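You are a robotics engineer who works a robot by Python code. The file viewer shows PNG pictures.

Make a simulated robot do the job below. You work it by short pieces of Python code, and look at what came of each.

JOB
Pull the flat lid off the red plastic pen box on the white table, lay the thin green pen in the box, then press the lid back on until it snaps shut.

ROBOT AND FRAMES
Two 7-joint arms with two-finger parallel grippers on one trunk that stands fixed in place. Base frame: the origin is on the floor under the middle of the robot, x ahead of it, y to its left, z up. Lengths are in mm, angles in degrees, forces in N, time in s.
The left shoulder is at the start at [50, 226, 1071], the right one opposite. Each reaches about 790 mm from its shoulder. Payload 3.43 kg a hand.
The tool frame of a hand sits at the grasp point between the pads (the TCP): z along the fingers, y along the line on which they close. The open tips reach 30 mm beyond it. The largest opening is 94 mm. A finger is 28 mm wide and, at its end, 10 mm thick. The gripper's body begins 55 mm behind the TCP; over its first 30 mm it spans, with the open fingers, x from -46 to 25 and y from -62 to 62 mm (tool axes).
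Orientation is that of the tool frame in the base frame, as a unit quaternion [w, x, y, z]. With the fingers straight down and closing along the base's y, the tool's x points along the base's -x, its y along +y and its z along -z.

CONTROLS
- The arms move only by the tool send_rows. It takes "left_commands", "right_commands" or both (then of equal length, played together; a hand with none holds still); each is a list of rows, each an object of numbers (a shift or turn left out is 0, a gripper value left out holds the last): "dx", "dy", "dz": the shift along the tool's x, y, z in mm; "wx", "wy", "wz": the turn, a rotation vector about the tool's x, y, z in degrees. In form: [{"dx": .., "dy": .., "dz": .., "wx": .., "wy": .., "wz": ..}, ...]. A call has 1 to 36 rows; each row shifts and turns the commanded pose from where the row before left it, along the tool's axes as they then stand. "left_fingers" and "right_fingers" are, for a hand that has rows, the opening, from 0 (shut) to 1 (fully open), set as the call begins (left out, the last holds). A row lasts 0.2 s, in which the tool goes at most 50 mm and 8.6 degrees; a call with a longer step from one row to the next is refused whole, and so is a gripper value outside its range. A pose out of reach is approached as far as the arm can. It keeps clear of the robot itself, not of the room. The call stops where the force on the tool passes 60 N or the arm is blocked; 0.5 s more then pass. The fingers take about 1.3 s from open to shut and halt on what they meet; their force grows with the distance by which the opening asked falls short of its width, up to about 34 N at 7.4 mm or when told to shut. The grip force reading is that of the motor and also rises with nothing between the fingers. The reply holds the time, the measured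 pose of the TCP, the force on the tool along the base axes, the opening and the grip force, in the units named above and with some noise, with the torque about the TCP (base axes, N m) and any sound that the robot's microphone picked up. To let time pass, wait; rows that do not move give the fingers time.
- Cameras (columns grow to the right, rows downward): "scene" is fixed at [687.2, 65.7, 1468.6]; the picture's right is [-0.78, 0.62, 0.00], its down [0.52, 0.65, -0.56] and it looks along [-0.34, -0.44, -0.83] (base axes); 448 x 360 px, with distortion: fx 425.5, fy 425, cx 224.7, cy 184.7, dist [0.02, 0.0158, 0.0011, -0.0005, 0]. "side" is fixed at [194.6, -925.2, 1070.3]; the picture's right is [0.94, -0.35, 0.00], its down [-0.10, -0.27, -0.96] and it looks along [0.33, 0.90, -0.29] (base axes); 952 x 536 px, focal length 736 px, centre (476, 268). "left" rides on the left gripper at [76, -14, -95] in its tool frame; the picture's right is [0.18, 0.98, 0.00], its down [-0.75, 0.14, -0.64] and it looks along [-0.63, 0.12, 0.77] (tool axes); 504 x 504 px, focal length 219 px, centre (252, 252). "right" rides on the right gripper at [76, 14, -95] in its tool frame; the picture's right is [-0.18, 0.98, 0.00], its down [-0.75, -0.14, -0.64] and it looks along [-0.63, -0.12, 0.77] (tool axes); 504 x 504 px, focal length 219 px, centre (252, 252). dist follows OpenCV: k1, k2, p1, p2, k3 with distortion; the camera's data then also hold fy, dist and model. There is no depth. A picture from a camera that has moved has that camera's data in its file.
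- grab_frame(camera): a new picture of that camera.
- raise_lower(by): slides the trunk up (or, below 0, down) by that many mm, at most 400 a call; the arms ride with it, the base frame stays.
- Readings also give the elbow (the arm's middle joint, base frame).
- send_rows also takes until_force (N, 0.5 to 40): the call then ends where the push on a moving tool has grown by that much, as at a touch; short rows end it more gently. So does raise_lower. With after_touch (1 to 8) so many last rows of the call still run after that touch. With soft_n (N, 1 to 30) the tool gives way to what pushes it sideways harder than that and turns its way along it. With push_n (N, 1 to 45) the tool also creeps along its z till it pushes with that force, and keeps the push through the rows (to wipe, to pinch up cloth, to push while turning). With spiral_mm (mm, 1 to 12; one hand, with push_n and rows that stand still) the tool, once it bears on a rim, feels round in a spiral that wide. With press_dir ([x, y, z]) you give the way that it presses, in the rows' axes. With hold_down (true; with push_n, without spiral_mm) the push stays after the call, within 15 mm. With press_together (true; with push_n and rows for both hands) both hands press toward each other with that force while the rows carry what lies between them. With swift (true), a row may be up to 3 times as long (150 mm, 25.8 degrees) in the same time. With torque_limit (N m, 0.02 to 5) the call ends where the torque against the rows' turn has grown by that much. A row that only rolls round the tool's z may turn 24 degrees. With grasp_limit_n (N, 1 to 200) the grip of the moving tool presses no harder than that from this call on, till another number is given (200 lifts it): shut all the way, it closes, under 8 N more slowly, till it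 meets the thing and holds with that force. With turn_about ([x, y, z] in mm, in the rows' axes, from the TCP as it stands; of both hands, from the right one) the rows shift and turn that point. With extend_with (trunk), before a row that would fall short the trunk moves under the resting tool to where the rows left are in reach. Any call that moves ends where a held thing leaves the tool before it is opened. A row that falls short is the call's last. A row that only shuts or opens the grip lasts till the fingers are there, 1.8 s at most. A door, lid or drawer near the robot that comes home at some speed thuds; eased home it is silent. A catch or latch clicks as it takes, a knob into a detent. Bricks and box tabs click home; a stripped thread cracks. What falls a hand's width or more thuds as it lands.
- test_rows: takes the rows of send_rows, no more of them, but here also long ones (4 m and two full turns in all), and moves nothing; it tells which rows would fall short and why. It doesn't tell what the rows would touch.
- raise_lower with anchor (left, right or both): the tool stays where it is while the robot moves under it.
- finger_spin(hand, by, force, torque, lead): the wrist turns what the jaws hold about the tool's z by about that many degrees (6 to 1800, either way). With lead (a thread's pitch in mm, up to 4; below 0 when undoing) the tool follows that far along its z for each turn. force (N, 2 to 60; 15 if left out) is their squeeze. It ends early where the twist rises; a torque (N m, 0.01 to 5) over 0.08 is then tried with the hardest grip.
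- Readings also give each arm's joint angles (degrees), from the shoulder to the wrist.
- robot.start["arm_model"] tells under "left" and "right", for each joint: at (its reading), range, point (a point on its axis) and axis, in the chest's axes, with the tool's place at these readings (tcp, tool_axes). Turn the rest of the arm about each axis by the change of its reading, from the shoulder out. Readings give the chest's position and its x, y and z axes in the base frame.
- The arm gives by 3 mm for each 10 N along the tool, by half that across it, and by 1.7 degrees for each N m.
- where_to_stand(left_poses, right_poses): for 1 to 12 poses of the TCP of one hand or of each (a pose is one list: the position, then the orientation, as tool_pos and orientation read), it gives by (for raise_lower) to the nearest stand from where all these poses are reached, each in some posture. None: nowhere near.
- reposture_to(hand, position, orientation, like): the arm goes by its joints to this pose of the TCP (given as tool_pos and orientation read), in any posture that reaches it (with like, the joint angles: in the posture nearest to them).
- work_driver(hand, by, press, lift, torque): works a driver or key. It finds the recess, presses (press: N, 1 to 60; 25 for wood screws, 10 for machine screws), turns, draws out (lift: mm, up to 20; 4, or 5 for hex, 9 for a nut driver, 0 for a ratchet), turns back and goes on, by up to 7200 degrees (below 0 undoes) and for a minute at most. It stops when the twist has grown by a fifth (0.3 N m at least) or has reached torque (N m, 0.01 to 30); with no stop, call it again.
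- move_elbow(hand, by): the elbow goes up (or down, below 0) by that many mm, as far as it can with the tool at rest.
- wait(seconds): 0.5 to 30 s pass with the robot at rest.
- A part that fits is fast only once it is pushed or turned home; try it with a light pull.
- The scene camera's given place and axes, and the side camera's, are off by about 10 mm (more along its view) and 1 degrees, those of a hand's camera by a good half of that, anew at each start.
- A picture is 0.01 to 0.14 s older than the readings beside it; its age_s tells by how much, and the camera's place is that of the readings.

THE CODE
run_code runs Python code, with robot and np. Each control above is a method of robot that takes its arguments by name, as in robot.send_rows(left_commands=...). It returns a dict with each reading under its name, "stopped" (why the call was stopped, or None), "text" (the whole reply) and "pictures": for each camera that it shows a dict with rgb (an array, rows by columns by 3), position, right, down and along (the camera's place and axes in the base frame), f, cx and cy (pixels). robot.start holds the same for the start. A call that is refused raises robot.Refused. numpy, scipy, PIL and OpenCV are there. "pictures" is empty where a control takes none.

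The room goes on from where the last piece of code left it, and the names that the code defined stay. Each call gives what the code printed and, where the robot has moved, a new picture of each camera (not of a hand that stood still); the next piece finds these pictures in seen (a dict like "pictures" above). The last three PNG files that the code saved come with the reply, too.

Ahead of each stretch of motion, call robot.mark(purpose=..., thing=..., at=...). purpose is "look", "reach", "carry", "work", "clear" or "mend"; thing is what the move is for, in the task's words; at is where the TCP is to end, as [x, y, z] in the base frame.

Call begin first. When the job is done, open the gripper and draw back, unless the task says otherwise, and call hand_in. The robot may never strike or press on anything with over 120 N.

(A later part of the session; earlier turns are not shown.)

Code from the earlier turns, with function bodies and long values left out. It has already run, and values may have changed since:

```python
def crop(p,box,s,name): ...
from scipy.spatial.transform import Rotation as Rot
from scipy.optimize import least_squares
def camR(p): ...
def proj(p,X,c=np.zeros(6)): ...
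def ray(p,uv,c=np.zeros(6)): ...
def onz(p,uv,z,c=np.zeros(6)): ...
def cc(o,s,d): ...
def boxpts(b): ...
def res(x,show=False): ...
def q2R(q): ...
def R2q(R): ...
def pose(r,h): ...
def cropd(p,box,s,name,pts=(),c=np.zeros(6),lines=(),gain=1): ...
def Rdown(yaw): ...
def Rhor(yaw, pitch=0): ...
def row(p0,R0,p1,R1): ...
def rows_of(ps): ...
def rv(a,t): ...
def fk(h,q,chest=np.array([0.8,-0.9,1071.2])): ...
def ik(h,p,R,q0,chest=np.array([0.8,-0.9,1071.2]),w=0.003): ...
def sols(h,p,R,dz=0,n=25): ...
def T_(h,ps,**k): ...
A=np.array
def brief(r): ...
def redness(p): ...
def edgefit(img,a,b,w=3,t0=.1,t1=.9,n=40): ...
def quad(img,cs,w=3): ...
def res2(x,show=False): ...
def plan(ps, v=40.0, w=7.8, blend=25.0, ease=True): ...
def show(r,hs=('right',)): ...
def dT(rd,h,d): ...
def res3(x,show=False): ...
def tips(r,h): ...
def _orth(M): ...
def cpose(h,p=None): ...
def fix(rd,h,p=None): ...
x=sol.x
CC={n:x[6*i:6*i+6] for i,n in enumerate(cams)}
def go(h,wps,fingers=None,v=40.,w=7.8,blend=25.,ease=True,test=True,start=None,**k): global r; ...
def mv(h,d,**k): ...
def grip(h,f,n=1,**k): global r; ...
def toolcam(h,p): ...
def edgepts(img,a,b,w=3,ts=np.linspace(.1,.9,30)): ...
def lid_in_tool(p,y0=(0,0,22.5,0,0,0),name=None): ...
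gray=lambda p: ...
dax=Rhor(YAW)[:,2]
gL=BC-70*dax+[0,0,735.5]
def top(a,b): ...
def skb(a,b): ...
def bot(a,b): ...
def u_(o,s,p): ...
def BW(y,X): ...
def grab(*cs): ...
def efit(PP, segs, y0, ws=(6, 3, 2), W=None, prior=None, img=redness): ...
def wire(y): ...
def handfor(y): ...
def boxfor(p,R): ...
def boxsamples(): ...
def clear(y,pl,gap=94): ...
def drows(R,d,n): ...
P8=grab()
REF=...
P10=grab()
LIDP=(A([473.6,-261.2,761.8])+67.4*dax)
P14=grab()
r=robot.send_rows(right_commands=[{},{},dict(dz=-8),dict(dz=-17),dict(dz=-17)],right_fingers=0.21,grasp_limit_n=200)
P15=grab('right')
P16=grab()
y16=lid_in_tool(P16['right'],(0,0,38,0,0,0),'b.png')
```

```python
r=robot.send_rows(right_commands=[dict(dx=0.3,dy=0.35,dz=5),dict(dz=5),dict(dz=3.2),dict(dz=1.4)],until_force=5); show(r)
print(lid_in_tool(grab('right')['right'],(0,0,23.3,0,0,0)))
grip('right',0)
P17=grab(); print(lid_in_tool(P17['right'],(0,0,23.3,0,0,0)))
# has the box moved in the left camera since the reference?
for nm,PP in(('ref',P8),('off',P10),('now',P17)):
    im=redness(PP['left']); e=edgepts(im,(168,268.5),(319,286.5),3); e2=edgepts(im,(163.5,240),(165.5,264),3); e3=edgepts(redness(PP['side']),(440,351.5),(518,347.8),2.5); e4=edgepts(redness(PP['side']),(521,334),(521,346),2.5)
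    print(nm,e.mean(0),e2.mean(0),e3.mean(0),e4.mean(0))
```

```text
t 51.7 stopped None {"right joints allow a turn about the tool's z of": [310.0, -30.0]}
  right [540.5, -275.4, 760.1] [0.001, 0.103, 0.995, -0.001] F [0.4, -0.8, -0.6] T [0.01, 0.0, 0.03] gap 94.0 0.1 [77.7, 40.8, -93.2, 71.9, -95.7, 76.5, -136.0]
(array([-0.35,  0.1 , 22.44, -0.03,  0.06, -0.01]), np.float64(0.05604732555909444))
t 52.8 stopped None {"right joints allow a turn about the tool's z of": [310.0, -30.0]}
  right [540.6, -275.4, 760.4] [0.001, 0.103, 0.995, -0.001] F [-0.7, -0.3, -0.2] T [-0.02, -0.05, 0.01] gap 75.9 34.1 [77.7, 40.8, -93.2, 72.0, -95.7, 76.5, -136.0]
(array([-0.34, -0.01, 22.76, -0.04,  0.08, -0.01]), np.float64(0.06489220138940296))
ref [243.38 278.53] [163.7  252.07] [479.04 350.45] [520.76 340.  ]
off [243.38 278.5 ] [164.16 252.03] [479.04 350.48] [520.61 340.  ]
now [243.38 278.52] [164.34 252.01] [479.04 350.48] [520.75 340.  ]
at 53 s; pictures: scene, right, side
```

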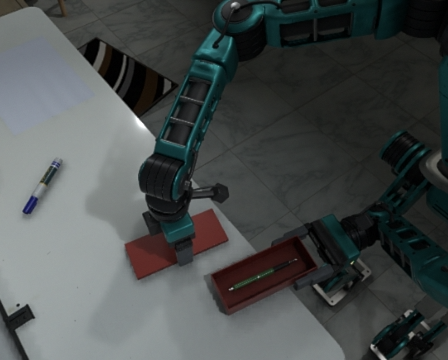

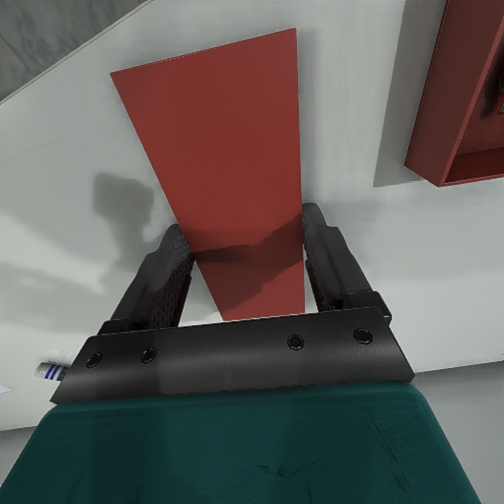

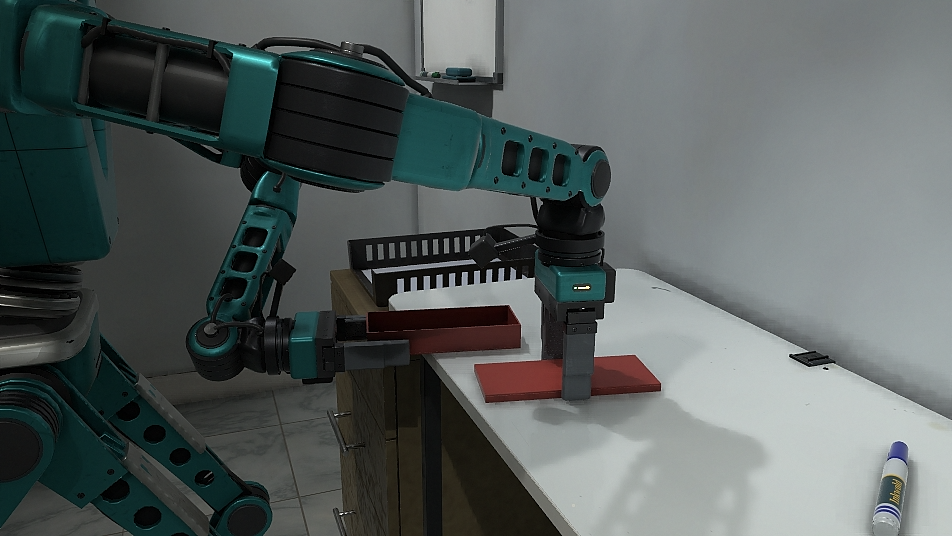

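```python
def T4(p,R): M=np.eye(4); M[:3,:3]=R; M[:3,3]=p; return M
def y4(y): return T4(y[:3],Rot.from_rotvec(np.radians(y[3:])).as_matrix())
def avg(*ps): return np.mean([p[0] for p in ps],0),_orth(sum(p[1] for p in ps))
y17=lid_in_tool(P17['right'],(0,0,23,0,0,0))[0]
Tseat=T4(*avg(REF['reading'],REF['cam']))@y4(REF['lid'])@np.linalg.inv(y4(y17)); print(Tseat[:3,3],Rot.from_matrix(Tseat[:3,:3]@Rdown(0).T).as_euler('ZYX',degrees=True))
st=avg(pose(r,'right'),cpose('right',P17['right']))
ps,Rs=Tseat[:3,3],Tseat[:3,:3]
robot.mark(purpose='carry',thing='flat lid, back onto the box',at=ps.round().tolist())
go('right',[(st[0]+[-4,8,48],st[1]),(ps+[3,-6,26],Rs),(ps+[0,0,13],Rs)],v=30,blend=18,start=st)
P18=grab(); print(lid_in_tool(P18['right'],(0,0,23,0,0,0)),cpose('right',P18['right'])[0])
cropd(P18['side'],(310,270,535,385),5,'a.png',gain=1.5)
cropd(P18['left'],(130,80,380,300),4,'b.png',gain=1.6)
```

```text
[ 452.03 -121.3   783.78] [-11.44   0.47  -0.06]
9 rows
t 55.0 stopped None {"right joints allow a turn about the tool's z of": [280.0, -60.0]}
  right [450.3, -121.3, 799.2] [-0.003, 0.099, 0.995, 0.002] F [0.0, -0.1, 0.1] T [-0.01, 0.0, -0.03] gap 75.9 33.9 [81.4, 33.7, -94.3, 97.8, -97.9, 81.8, -103.8]
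(array([-0.3 ,  0.01, 22.76, -0.06,  0.23,  0.03]), np.float64(0.0918142658220269)) [ 450.63 -121.48  800.62]
at 55 s; pictures: scene, right, side, a.png, b.png
```

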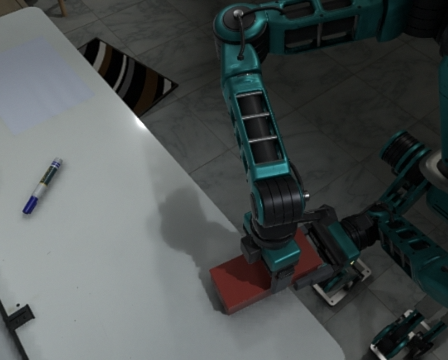

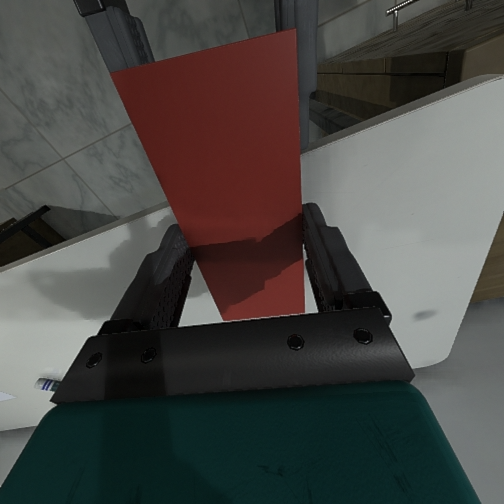

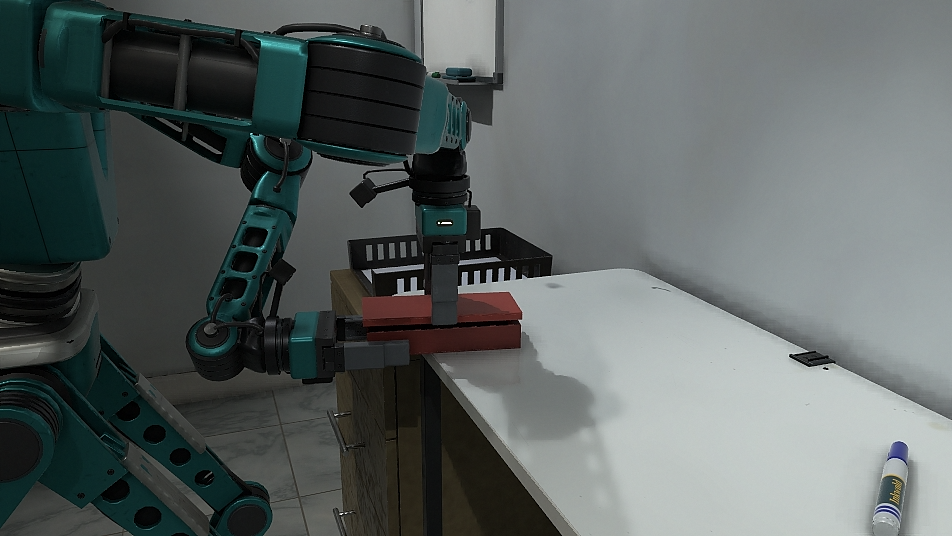

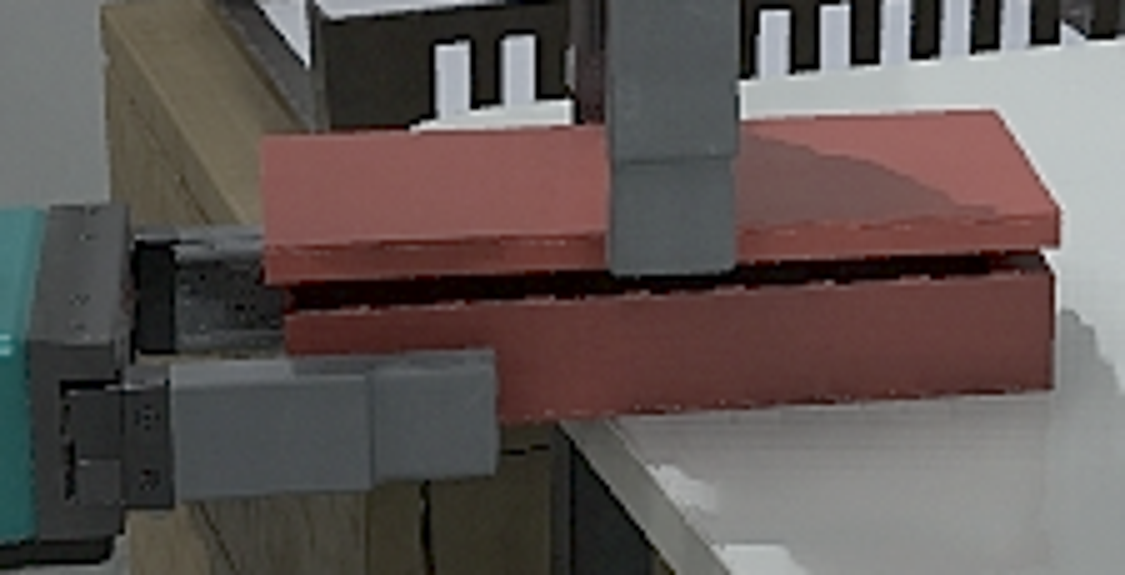

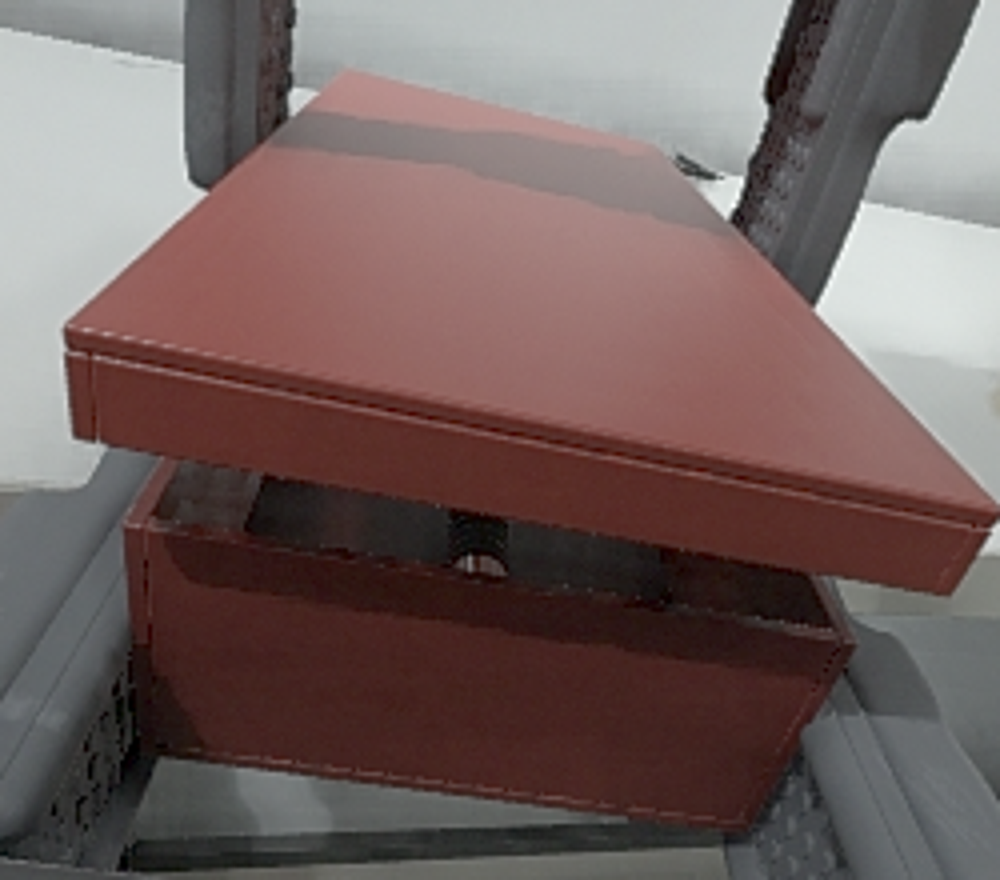

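```python
LS=[('left',top(1,-1),top(1,1),.1,.9),('left',top(-1,1),top(1,1),.02,.33),('left',top(-1,-1),top(1,-1),.02,.33),('left',top(-1,1),top(1,1),.75,.95),('left',top(-1,-1),top(1,-1),.65,.95),
('left',top(-1,1),skb(-1,1),.25,.85),('left',top(-1,-1),skb(-1,-1),.25,.85),
('side',top(-1,1),top(1,1),.03,.17),('side',top(-1,1),top(1,1),.7,.97),('side',top(-1,1),top(-1,-1),.15,.85),('side',top(1,1),top(1,-1),.15,.85),
('scene',top(1,-1),top(1,1),.1,.9),('scene',top(-1,-1),top(1,-1),.7,.95)]
def meas(PP,y,C,w):
    I={c:redness(PP[c]) for c in('left','side','scene')}
    return [edgepts(I[c],*proj(P8[c],BW(y,A([X0+(X1-X0)*t0,X0+(X1-X0)*t1])),C[c]),w,np.linspace(0,1,15)) for c,X0,X1,t0,t1 in LS]
def eres(E,y,C):
    o=[]
    for (c,X0,X1,_,_),e in zip(LS,E):
        a,b=proj(P8[c],BW(y,A([X0,X1])),C[c]); d=(b-a)/np.linalg.norm(b-a); o.append((e-a)@[-d[1],d[0]])
    return A(o)
yref=A([452.2,-121.3,761,-11.45,0.4,0]); C8=dict(CC); c3=('left','side','scene')
for w in(6,3,2,2):
    E=meas(P8,yref,C8,w)
    f=lambda z:np.r_[eres(E,yref,{c:CC[c]+z[6*i:6*i+6] for i,c in enumerate(c3)}).ravel(),(z.reshape(3,6)/[2,2,2,.3,.3,.3]).ravel()]
    z=least_squares(f,np.zeros(18),loss='soft_l1',f_scale=.5).x; C8={c:CC[c]+z[6*i:6*i+6] for i,c in enumerate(c3)}
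B0=np.median(eres(E,yref,C8),1); print(z.reshape(3,6),B0)
def lidoff(PP,g):
    y=yref+A(g,float)
    for w in(6,3,2,2):
        E=meas(PP,y,C8,w); s_=least_squares(lambda y:(eres(E,y,C8)-B0[:,None]).ravel(),y,loss='soft_l1',f_scale=.3); y=s_.x
    print('offset',y-yref,'res',np.median(s_.fun.reshape(-1,15),1)); return y
lidoff(P8,[0]*6)
y18=lidoff(P18,[-1.5,0,15,0,0,0])
q=dict(P8['left']); q['rgb']=P18['left']['rgb']
cropd(q,(130,80,390,300),4,'b.png',c=C8['left'],lines=[(BW(y18,s[1]),BW(y18,s[2])) for s in LS]+[(BW(y18,skb(-1,1)),BW(y18,skb(-1,-1)))],gain=1.6)
```

```text
[[ 0.87 -0.36 -0.75 -0.58 -0.18 -0.13]
 [ 0.11  0.09  0.39 -0.03  0.03  0.3 ]
 [ 0.06 -0.    0.    0.    0.01 -0.01]] [ 0.1   0.13  0.01  0.04 -0.04  0.05  0.05  0.   -0.03  0.03 -0.03  0.01 -0.  ]
offset [-0.01 -0.02  0.01 -0.01  0.01  0.04] res [-0.01  0.04  0.01 -0.03 -0.    0.01  0.01  0.03  0.01 -0.   -0.01  0.   -0.01]
offset [-1.44 -0.23 15.47  0.11  0.53  0.56] res [ 0.01 -0.03 -0.04 -0.05  0.09 -0.14  0.17  0.05  0.13  0.16  0.24 -0.17 -0.01]
at 55 s; pictures: b.png
```

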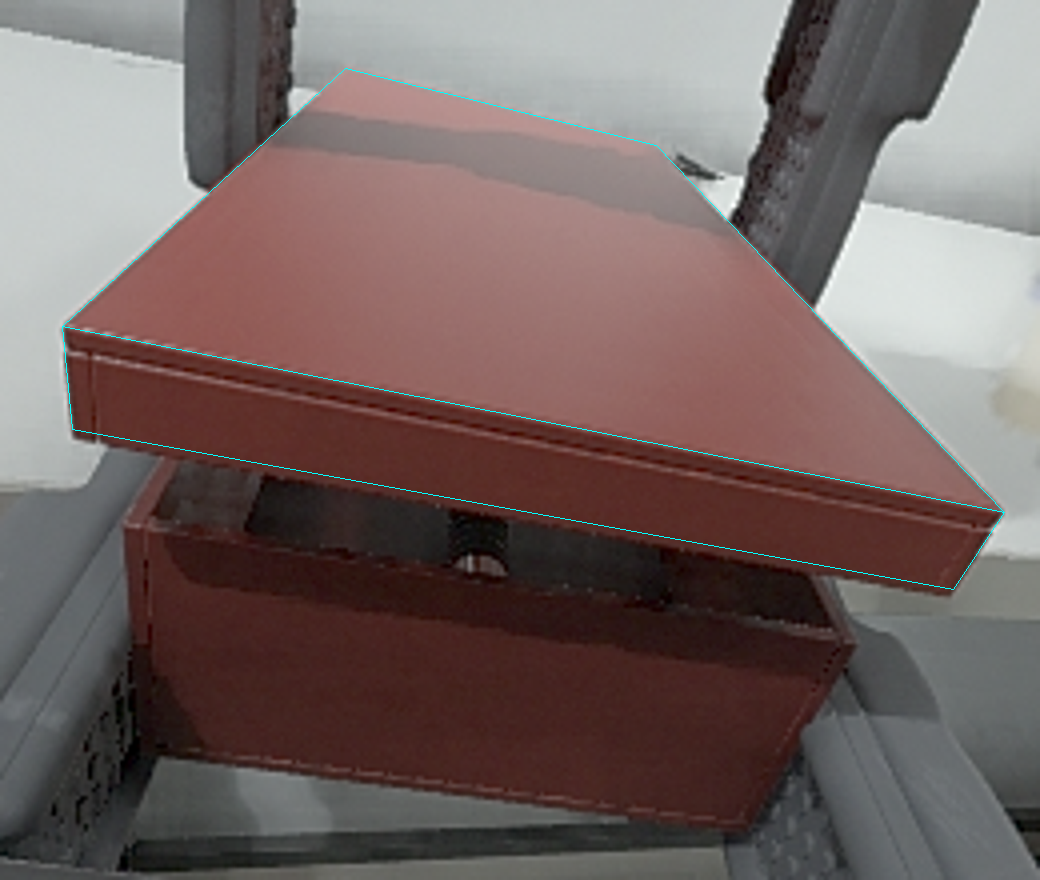

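```python
def e4(y): return T4(y[:3],Rot.from_euler('ZYX',y[3:],degrees=True).as_matrix())
def lidmove(y0,y1,n=2):
    p0,R0=avg(pose(r,'right'),cpose('right')); T1=e4(y1)@np.linalg.inv(e4(y0))@T4(p0,R0)
    w=row(p0,R0,T1[:3,3],T1[:3,:3]); return [{k:v/n for k,v in w.items()}]*n
rows=lidmove(y18,yref+[0,0,9,0,0.08,0.15],3); print(rows[0])
r=robot.send_rows(right_commands=rows,until_force=4); show(r)
P19=grab(); y19=lidoff(P19,[0,0,9,0,0,0])
cropd(P19['left'],(130,80,380,300),4,'b.png',gain=1.6)
```

```text
{'dx': -0.40854967454969765, 'dy': 0.2158922759939912, 'dz': 2.1554095137771134, 'wx': 0.13802289644469107, 'wy': -0.15080266925573863, 'wz': 0.03597999548258955}
t 56.2 stopped None {"right joints allow a turn about the tool's z of": [280.0, -60.0]}
  right [452.1, -120.7, 793.2] [-0.002, 0.099, 0.995, -0.001] F [0.8, 0.0, -0.1] T [0.03, 0.0, 0.02] gap 75.9 33.6 [80.8, 33.1, -94.9, 96.9, -98.8, 81.4, -103.8]
offset [ 0.23 -0.35  8.13  0.06  0.25  0.2 ] res [ 0.01 -0.07 -0.04 -0.07  0.09 -0.15  0.06  0.12  0.16  0.18  0.17 -0.02  0.02]
at 56 s; pictures: scene, right, side, b.png
```

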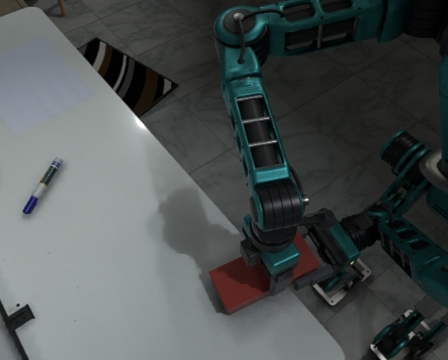

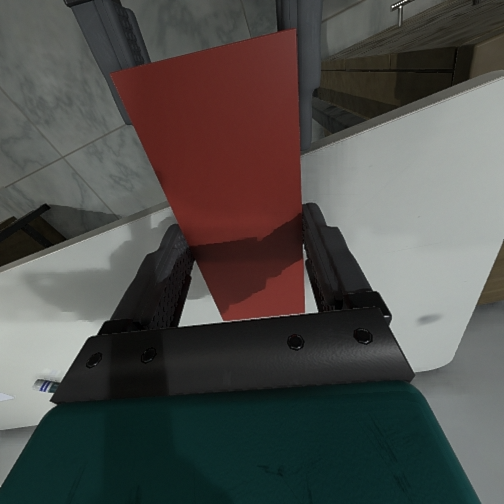

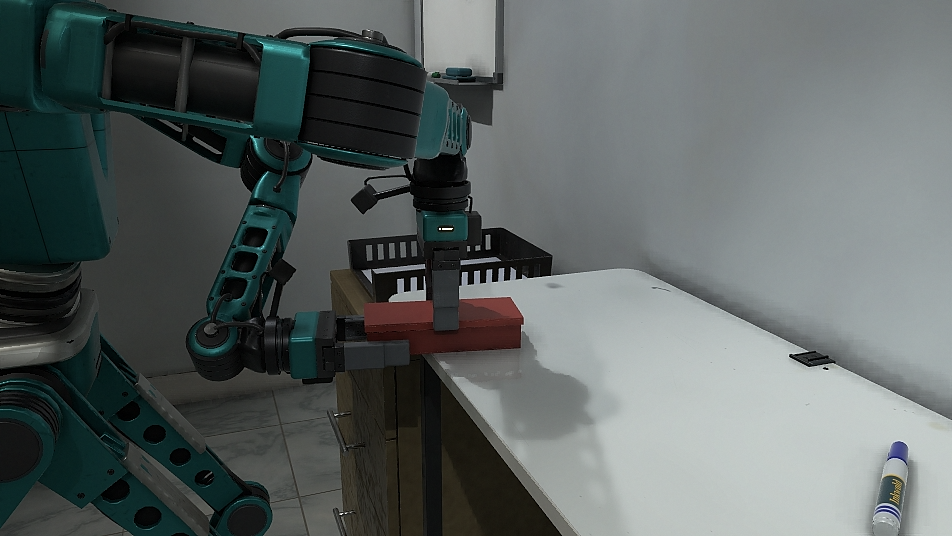

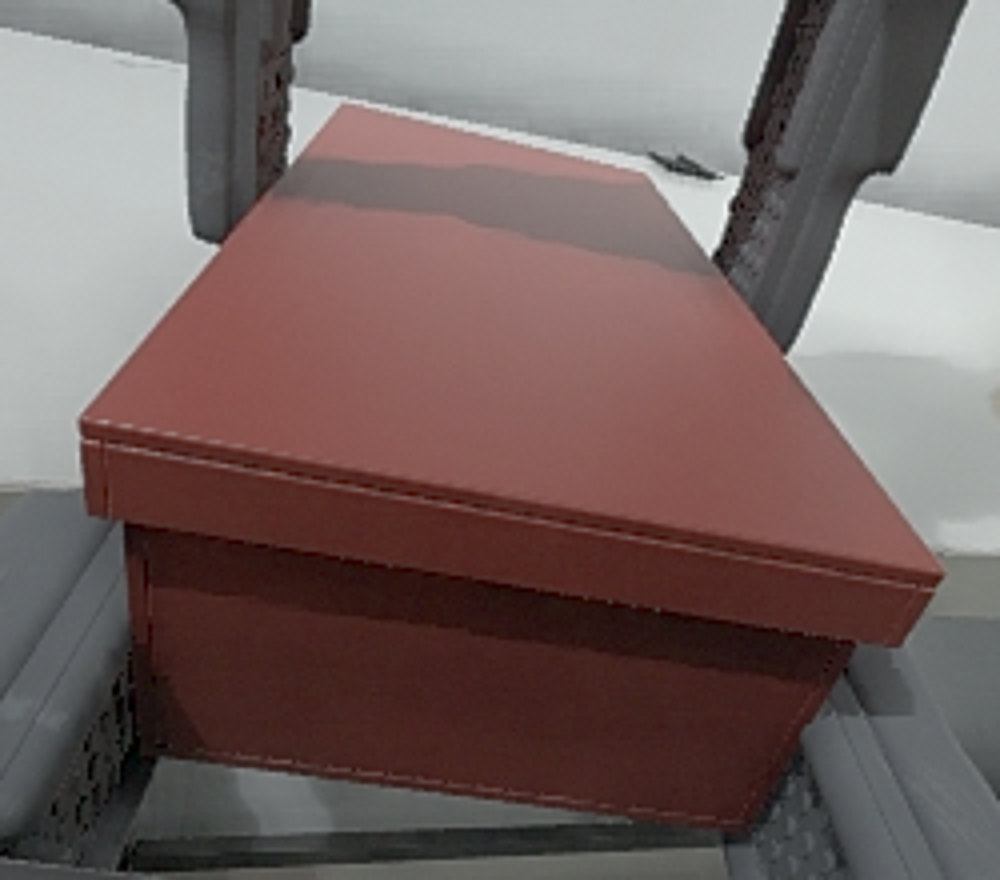

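```python
robot.mark(purpose='work',thing='flat lid, press it on until it snaps',at=ps.round().tolist())
rows=lidmove(y19,yref+[0,0,7,0,0.1,0.1],1)+[dict(dz=1.2)]*10
r=robot.send_rows(right_commands=rows,until_force=8); show(r,('left','right'))
P20=grab(); y20=lidoff(P20,[0,0,r['right_tool_pos'][2]-785,0,0,0]); print(lid_in_tool(P20['right'],(0,0,23,0,0,0)))
cropd(P20['left'],(130,90,380,300),4,'b.png',gain=1.6)
cropd(P20['side'],(310,280,535,385),5,'a.png',gain=1.5)
```

```text
t 58.9 stopped stopped in row 11 (right hand): the force on the tool changed by as much as was asked; the commanded pose now lies on the row's line, as far along as the tool got {"right joints allow a turn about the tool's z of": [280.0, -70.0], 'stopped in row 11 (right hand)': "the force on the tool changed by as much as was asked; the commanded pose now lies on the row's line, as far along as the tool got"}
  left [380.7, -106.9, 736.3] [0.075, 0.704, -0.073, 0.703] F [1.2, 0.4, -1.2] T [-0.04, 0.03, 0.05] gap 74.9 33.7 [60.5, -13.3, -135.5, 84.3, -20.7, -104.3, -52.5]
  right [453.3, -121.3, 785.9] [-0.001, 0.1, 0.995, -0.001] F [-0.6, -0.8, 0.9] T [0.0, -0.05, 0.01] gap 75.9 33.2 [80.2, 32.9, -95.2, 96.6, -99.6, 80.7, -103.7]
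offset [ 0.36  0.16  1.26 -0.05  0.09  0.03] res [ 0.01 -0.02 -0.11  0.05  0.05  0.05 -0.04  0.02 -0.03  0.01 -0.04  0.09 -0.15]
(array([-0.34,  0.02, 22.79, -0.05,  0.42,  0.02]), np.float64(0.12050411512307158))
at 59 s; pictures: scene, right, side, b.png, a.png
```

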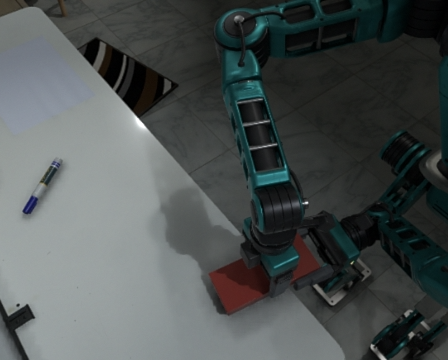

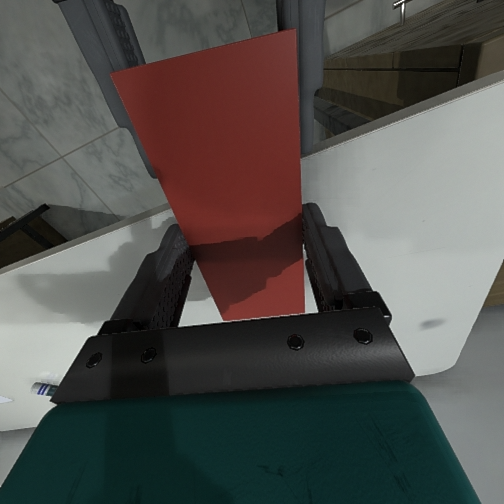

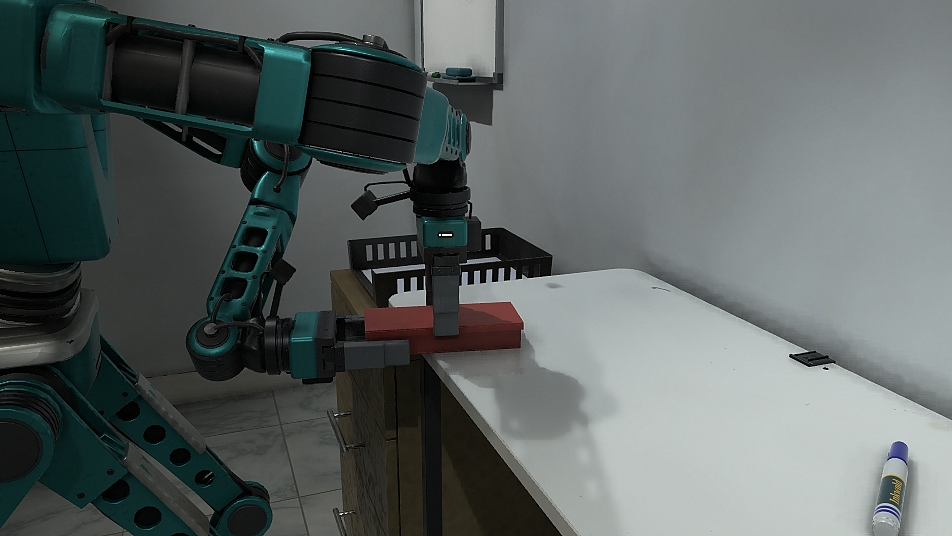

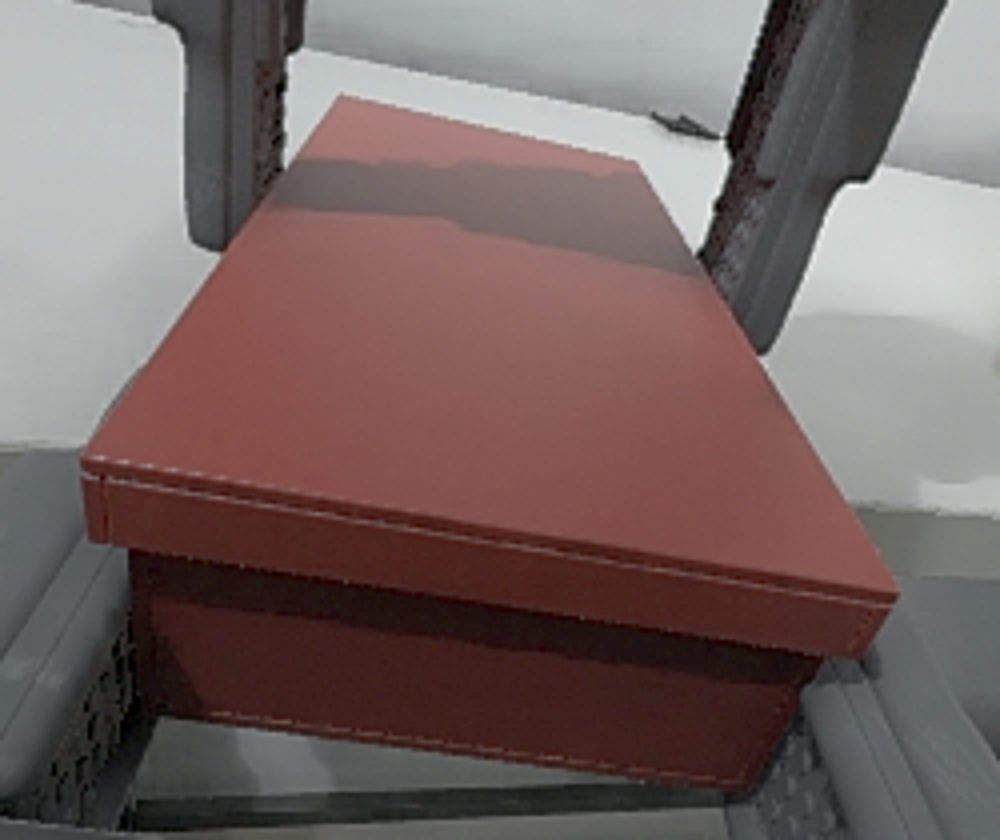

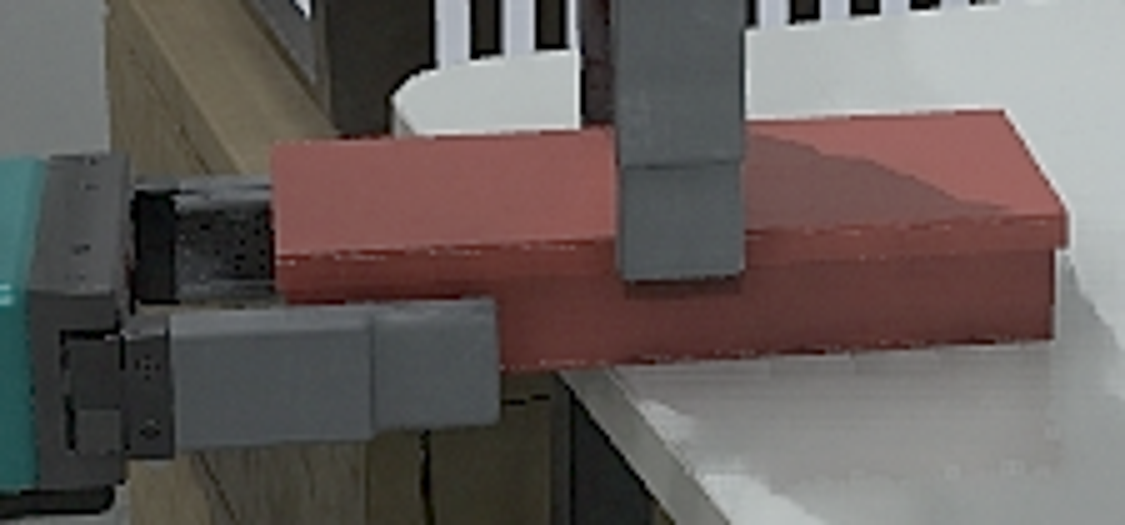

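```python
r=robot.send_rows(right_commands=[dict(dz=1.2)]*10+[{}]*2,until_force=30); show(r,('left','right'))
P21=grab(); y21=lidoff(P21,[0,0,0.5,0,0,0]); print(lid_in_tool(P21['right'],(0,0,23,0,0,0)))
cropd(P21['left'],(130,90,380,300),4,'b.png',gain=1.6)
```

```text
t 61.4 stopped None {"right joints allow a turn about the tool's z of": [280.0, -70.0], 'heard': 'snap'}
  left [382.3, -105.5, 736.0] [0.075, 0.703, -0.072, 0.703] F [3.7, 1.2, 0.3] T [-0.06, 0.03, 0.01] gap 74.9 34.1 [60.4, -13.2, -135.6, 84.1, -20.8, -104.1, -52.3]
  right [452.5, -119.9, 785.0] [0.002, 0.1, 0.995, -0.003] F [-5.2, -4.0, 22.6] T [-0.06, 0.13, -0.02] gap 75.9 34.0 [79.9, 32.7, -95.2, 96.2, -99.9, 80.5, -103.8]
offset [ 0.11 -0.1  -0.08 -0.05  0.02  0.04] res [ 0.01 -0.07 -0.07  0.09  0.02  0.12 -0.28  0.08 -0.08 -0.29 -0.16  0.18 -0.47]
(array([-0.34,  0.01, 22.84, -0.05,  0.46,  0.02]), np.float64(0.1176842783131801))
at 61 s; pictures: scene, left, side, b.png
```

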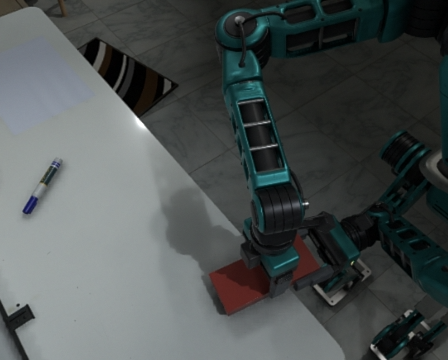

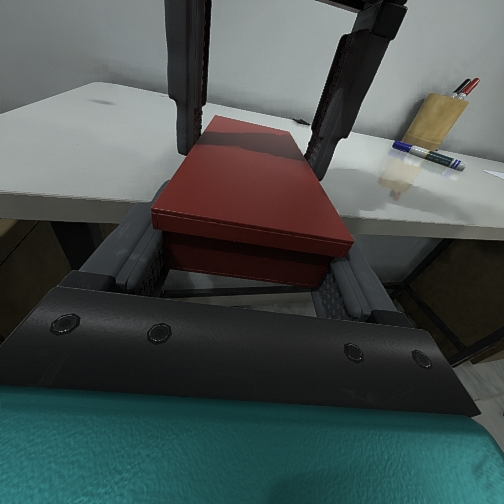

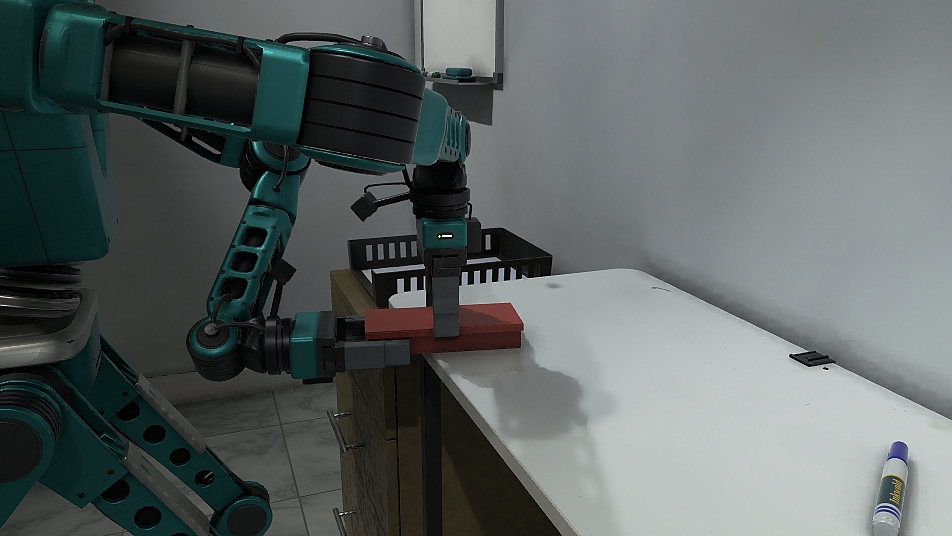

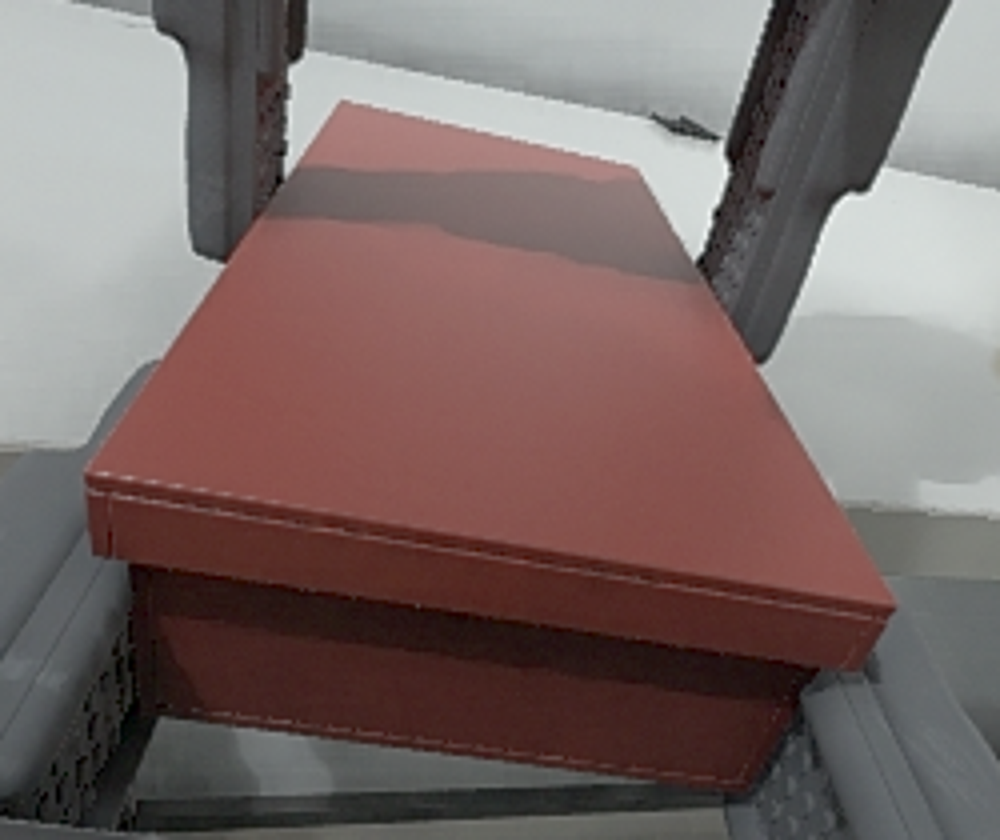

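```python
robot.mark(purpose='work',thing='flat lid, light pull to check the snap',at=[452,-121,786])
r=robot.send_rows(right_commands=[dict(dz=-4)]*2+[dict(dz=-2.5),dict(dz=-1.5),dict(dz=-1.2)]+[{}]*3); show(r,('left','right'))
P22=grab(); y22=lidoff(P22,[0,0,0.5,0,0,0]); print(lid_in_tool(P22['right'],(0,0,23,0,0,0)))
cropd(P22['side'],(310,280,535,385),5,'a.png',gain=1.5)
```

```text
t 63.1 stopped None {"right joints allow a turn about the tool's z of": [280.0, -70.0]}
  left [382.3, -107.7, 736.5] [0.077, 0.703, -0.073, 0.703] F [-0.2, -0.3, 2.3] T [-0.02, -0.07, 0.03] gap 74.9 33.6 [60.5, -13.3, -135.5, 84.4, -20.8, -104.4, -52.4]
  right [452.4, -121.9, 785.3] [0.002, 0.1, 0.995, -0.003] F [1.1, 0.1, -3.2] T [0.0, -0.12, -0.06] gap 75.9 34.2 [80.1, 33.0, -95.2, 96.8, -99.9, 80.7, -103.5]
offset [ 0.03 -0.27  0.12 -0.12  0.04  0.35] res [-0.17  0.23 -0.02  0.09 -0.03  0.15  0.06 -0.22 -0.51  0.05 -0.43 -0.03 -0.03]
(array([-0.34,  0.04, 22.91, -0.04,  0.52,  0.01]), np.float64(0.11641847317255527))
at 63 s; pictures: scene, left, side, a.png
```

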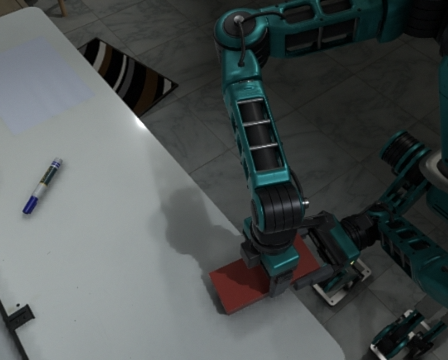

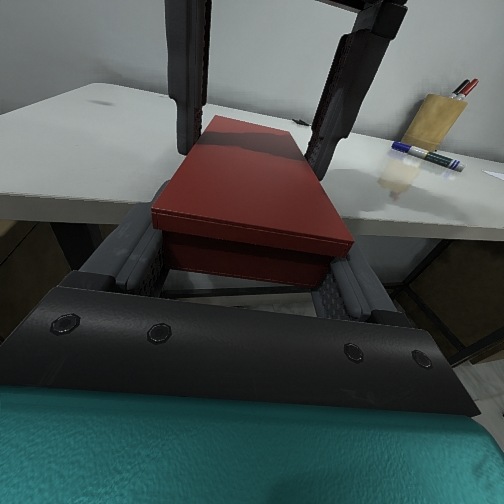

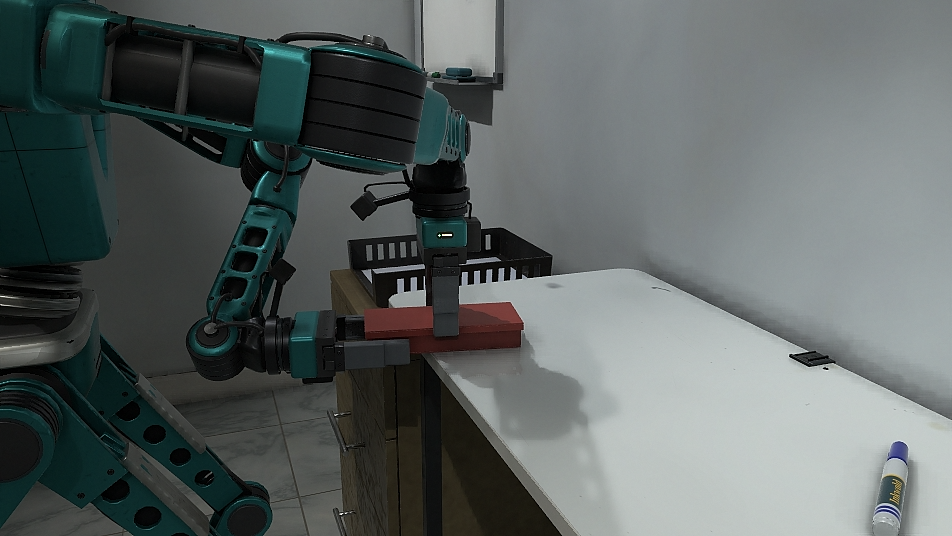

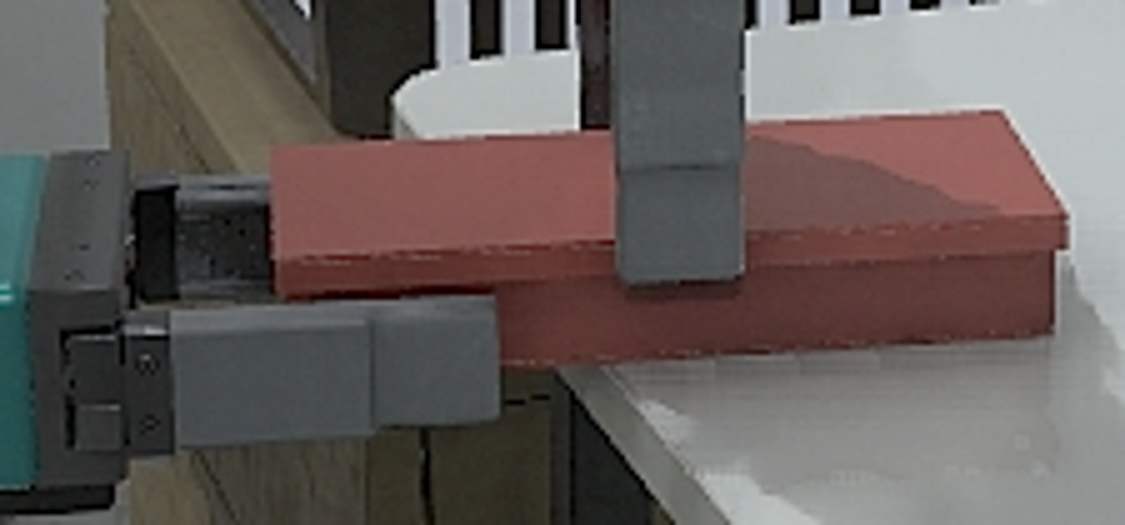

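```python
Lr=[{},{},dict(dz=-8),dict(dz=-11),dict(dz=-5)]
t=robot.test_rows(left_commands=Lr)['text']; print(t)
robot.mark(purpose='clear',thing='red pen box',at=(gL-25*dax).round().tolist())
r=robot.send_rows(left_commands=Lr if 'every row' in t else [{}],left_fingers=1); show(r,('left','right'))
pl=cpose('left'); st=avg(pose(r,'right'),cpose('right'))
tb=(A([-0.3,0,22.9]),np.diag([-1.,1,-1]))
Rend=Rdown(-89.8)@Rot.from_euler('y',-0.3,degrees=True).as_matrix()
wps=[(st[0]+12*dax+[0,0,32],st[1]),(A([622,-196,815.]),Rend),(A([630.5,-199.6,792.]),Rend)]
cl=A([clear(boxfor(*p),pl) for p in plan([st]+wps,v=8,w=2,blend=18)]); print(cl.min(0),cl[2:].min(0))
if r['left_finger_gap']>90 and cl[:,:2].min()>7:
    robot.mark(purpose='carry',thing='red pen box, back to its place',at=[630,-200,784])
    go('right',wps,v=28,w=7,blend=18,start=st)
```

```text
every row is in reach
t 64.9 stopped None {"left joints allow a turn about the tool's z of": [130.0, -250.0]}
  left [359.2, -101.5, 735.8] [0.077, 0.703, -0.073, 0.703] F [0.2, -1.1, -0.3] T [0.02, -0.02, 0.02] gap 94.0 0.2 [56.4, -10.7, -132.9, 87.2, -27.0, -106.7, -57.0]
  right [452.4, -121.9, 785.6] [0.0, 0.099, 0.995, -0.003] F [0.9, -0.3, 0.3] T [-0.02, -0.01, 0.01] gap 75.9 33.7 [80.1, 32.9, -95.1, 96.6, -99.6, 80.9, -103.7]
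[11.13  6.59  1.17] [13.58  8.59  7.53]
at 65 s; pictures: scene, left, side
```

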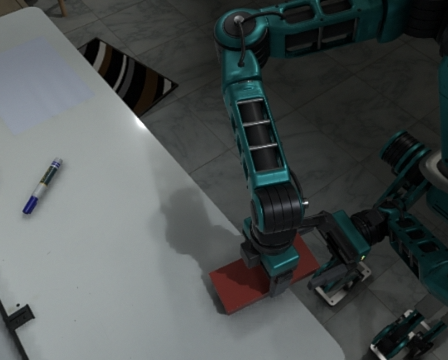

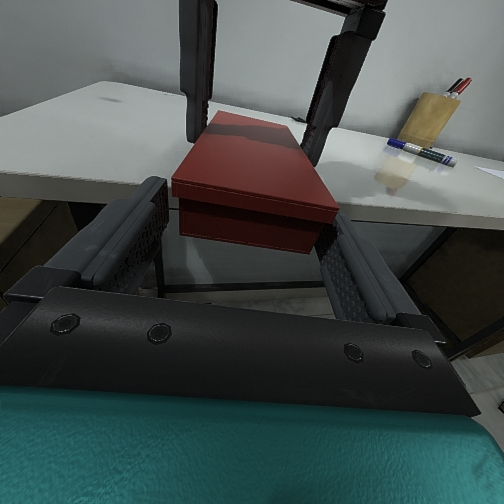

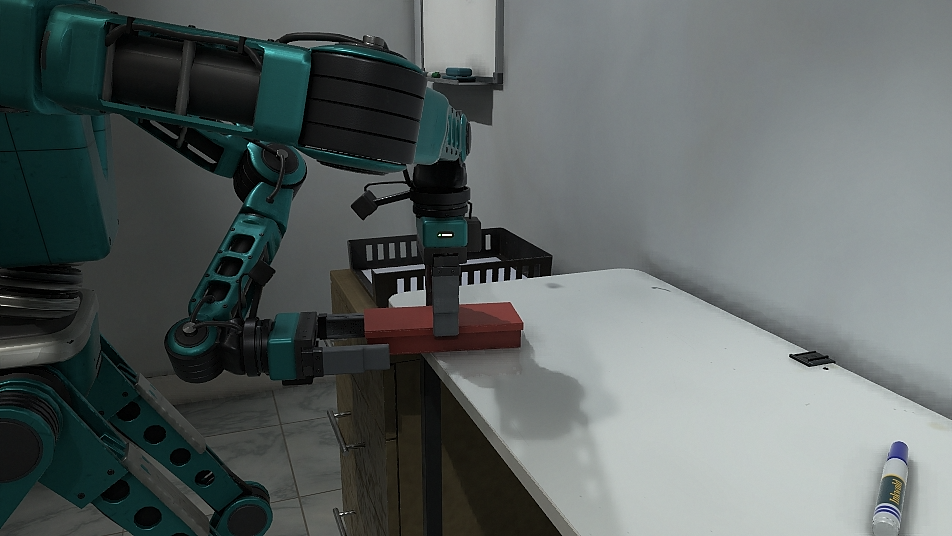

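```python
robot.mark(purpose='carry',thing='red pen box, back to its place',at=[630,-200,784])
if go('right',wps,v=28,w=7,blend=18,start=st):
    h=avg(pose(r,'right'),cpose('right'))[0][2]-784; print(h)
    if r['right_ft_force'][2]<2:
        r=robot.send_rows(right_commands=[dict(dz=1.6)]*int((h+5)/1.6+1),until_force=3); show(r)
P23=grab(); print(lid_in_tool(P23['right'],(0,0,23,0,0,0)))
cropd(P23['side'],(530,260,690,390),7,'a.png',list(boxpts(x[24:33]).values()),CC['side'],gain=1.4)
```

```text
15 rows
t 68.3 stopped None {"right joints allow a turn about the tool's z of": [240.0, -100.0]}
  right [629.9, -198.9, 791.9] [0.002, 0.705, 0.709, -0.003] F [0.3, 0.7, -1.3] T [-0.02, -0.01, 0.02] gap 75.9 33.8 [80.8, 11.6, -88.7, 29.0, -94.2, 82.0, -72.6]
8.654155651012957
t 70.5 stopped stopped in row 8 (right hand): the force on the tool changed by as much as was asked; the commanded pose now lies on the row's line, as far along as the tool got {"right joints allow a turn about the tool's z of": [240.0, -100.0], 'stopped in row 8 (right hand)': "the force on the tool changed by as much as was asked; the commanded pose now lies on the row's line, as far along as the tool got"}
  right [631.7, -199.7, 782.8] [0.002, 0.705, 0.709, -0.002] F [-0.1, 0.6, 1.0] T [0.07, 0.04, 0.02] gap 75.9 33.6 [80.0, 10.9, -88.8, 27.4, -94.2, 81.1, -73.6]
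(array([-0.36,  0.11, 22.9 , -0.03,  0.25, -0.09]), np.float64(0.08471981735096365))
at 70 s; pictures: scene, right, left, side, a.png
```

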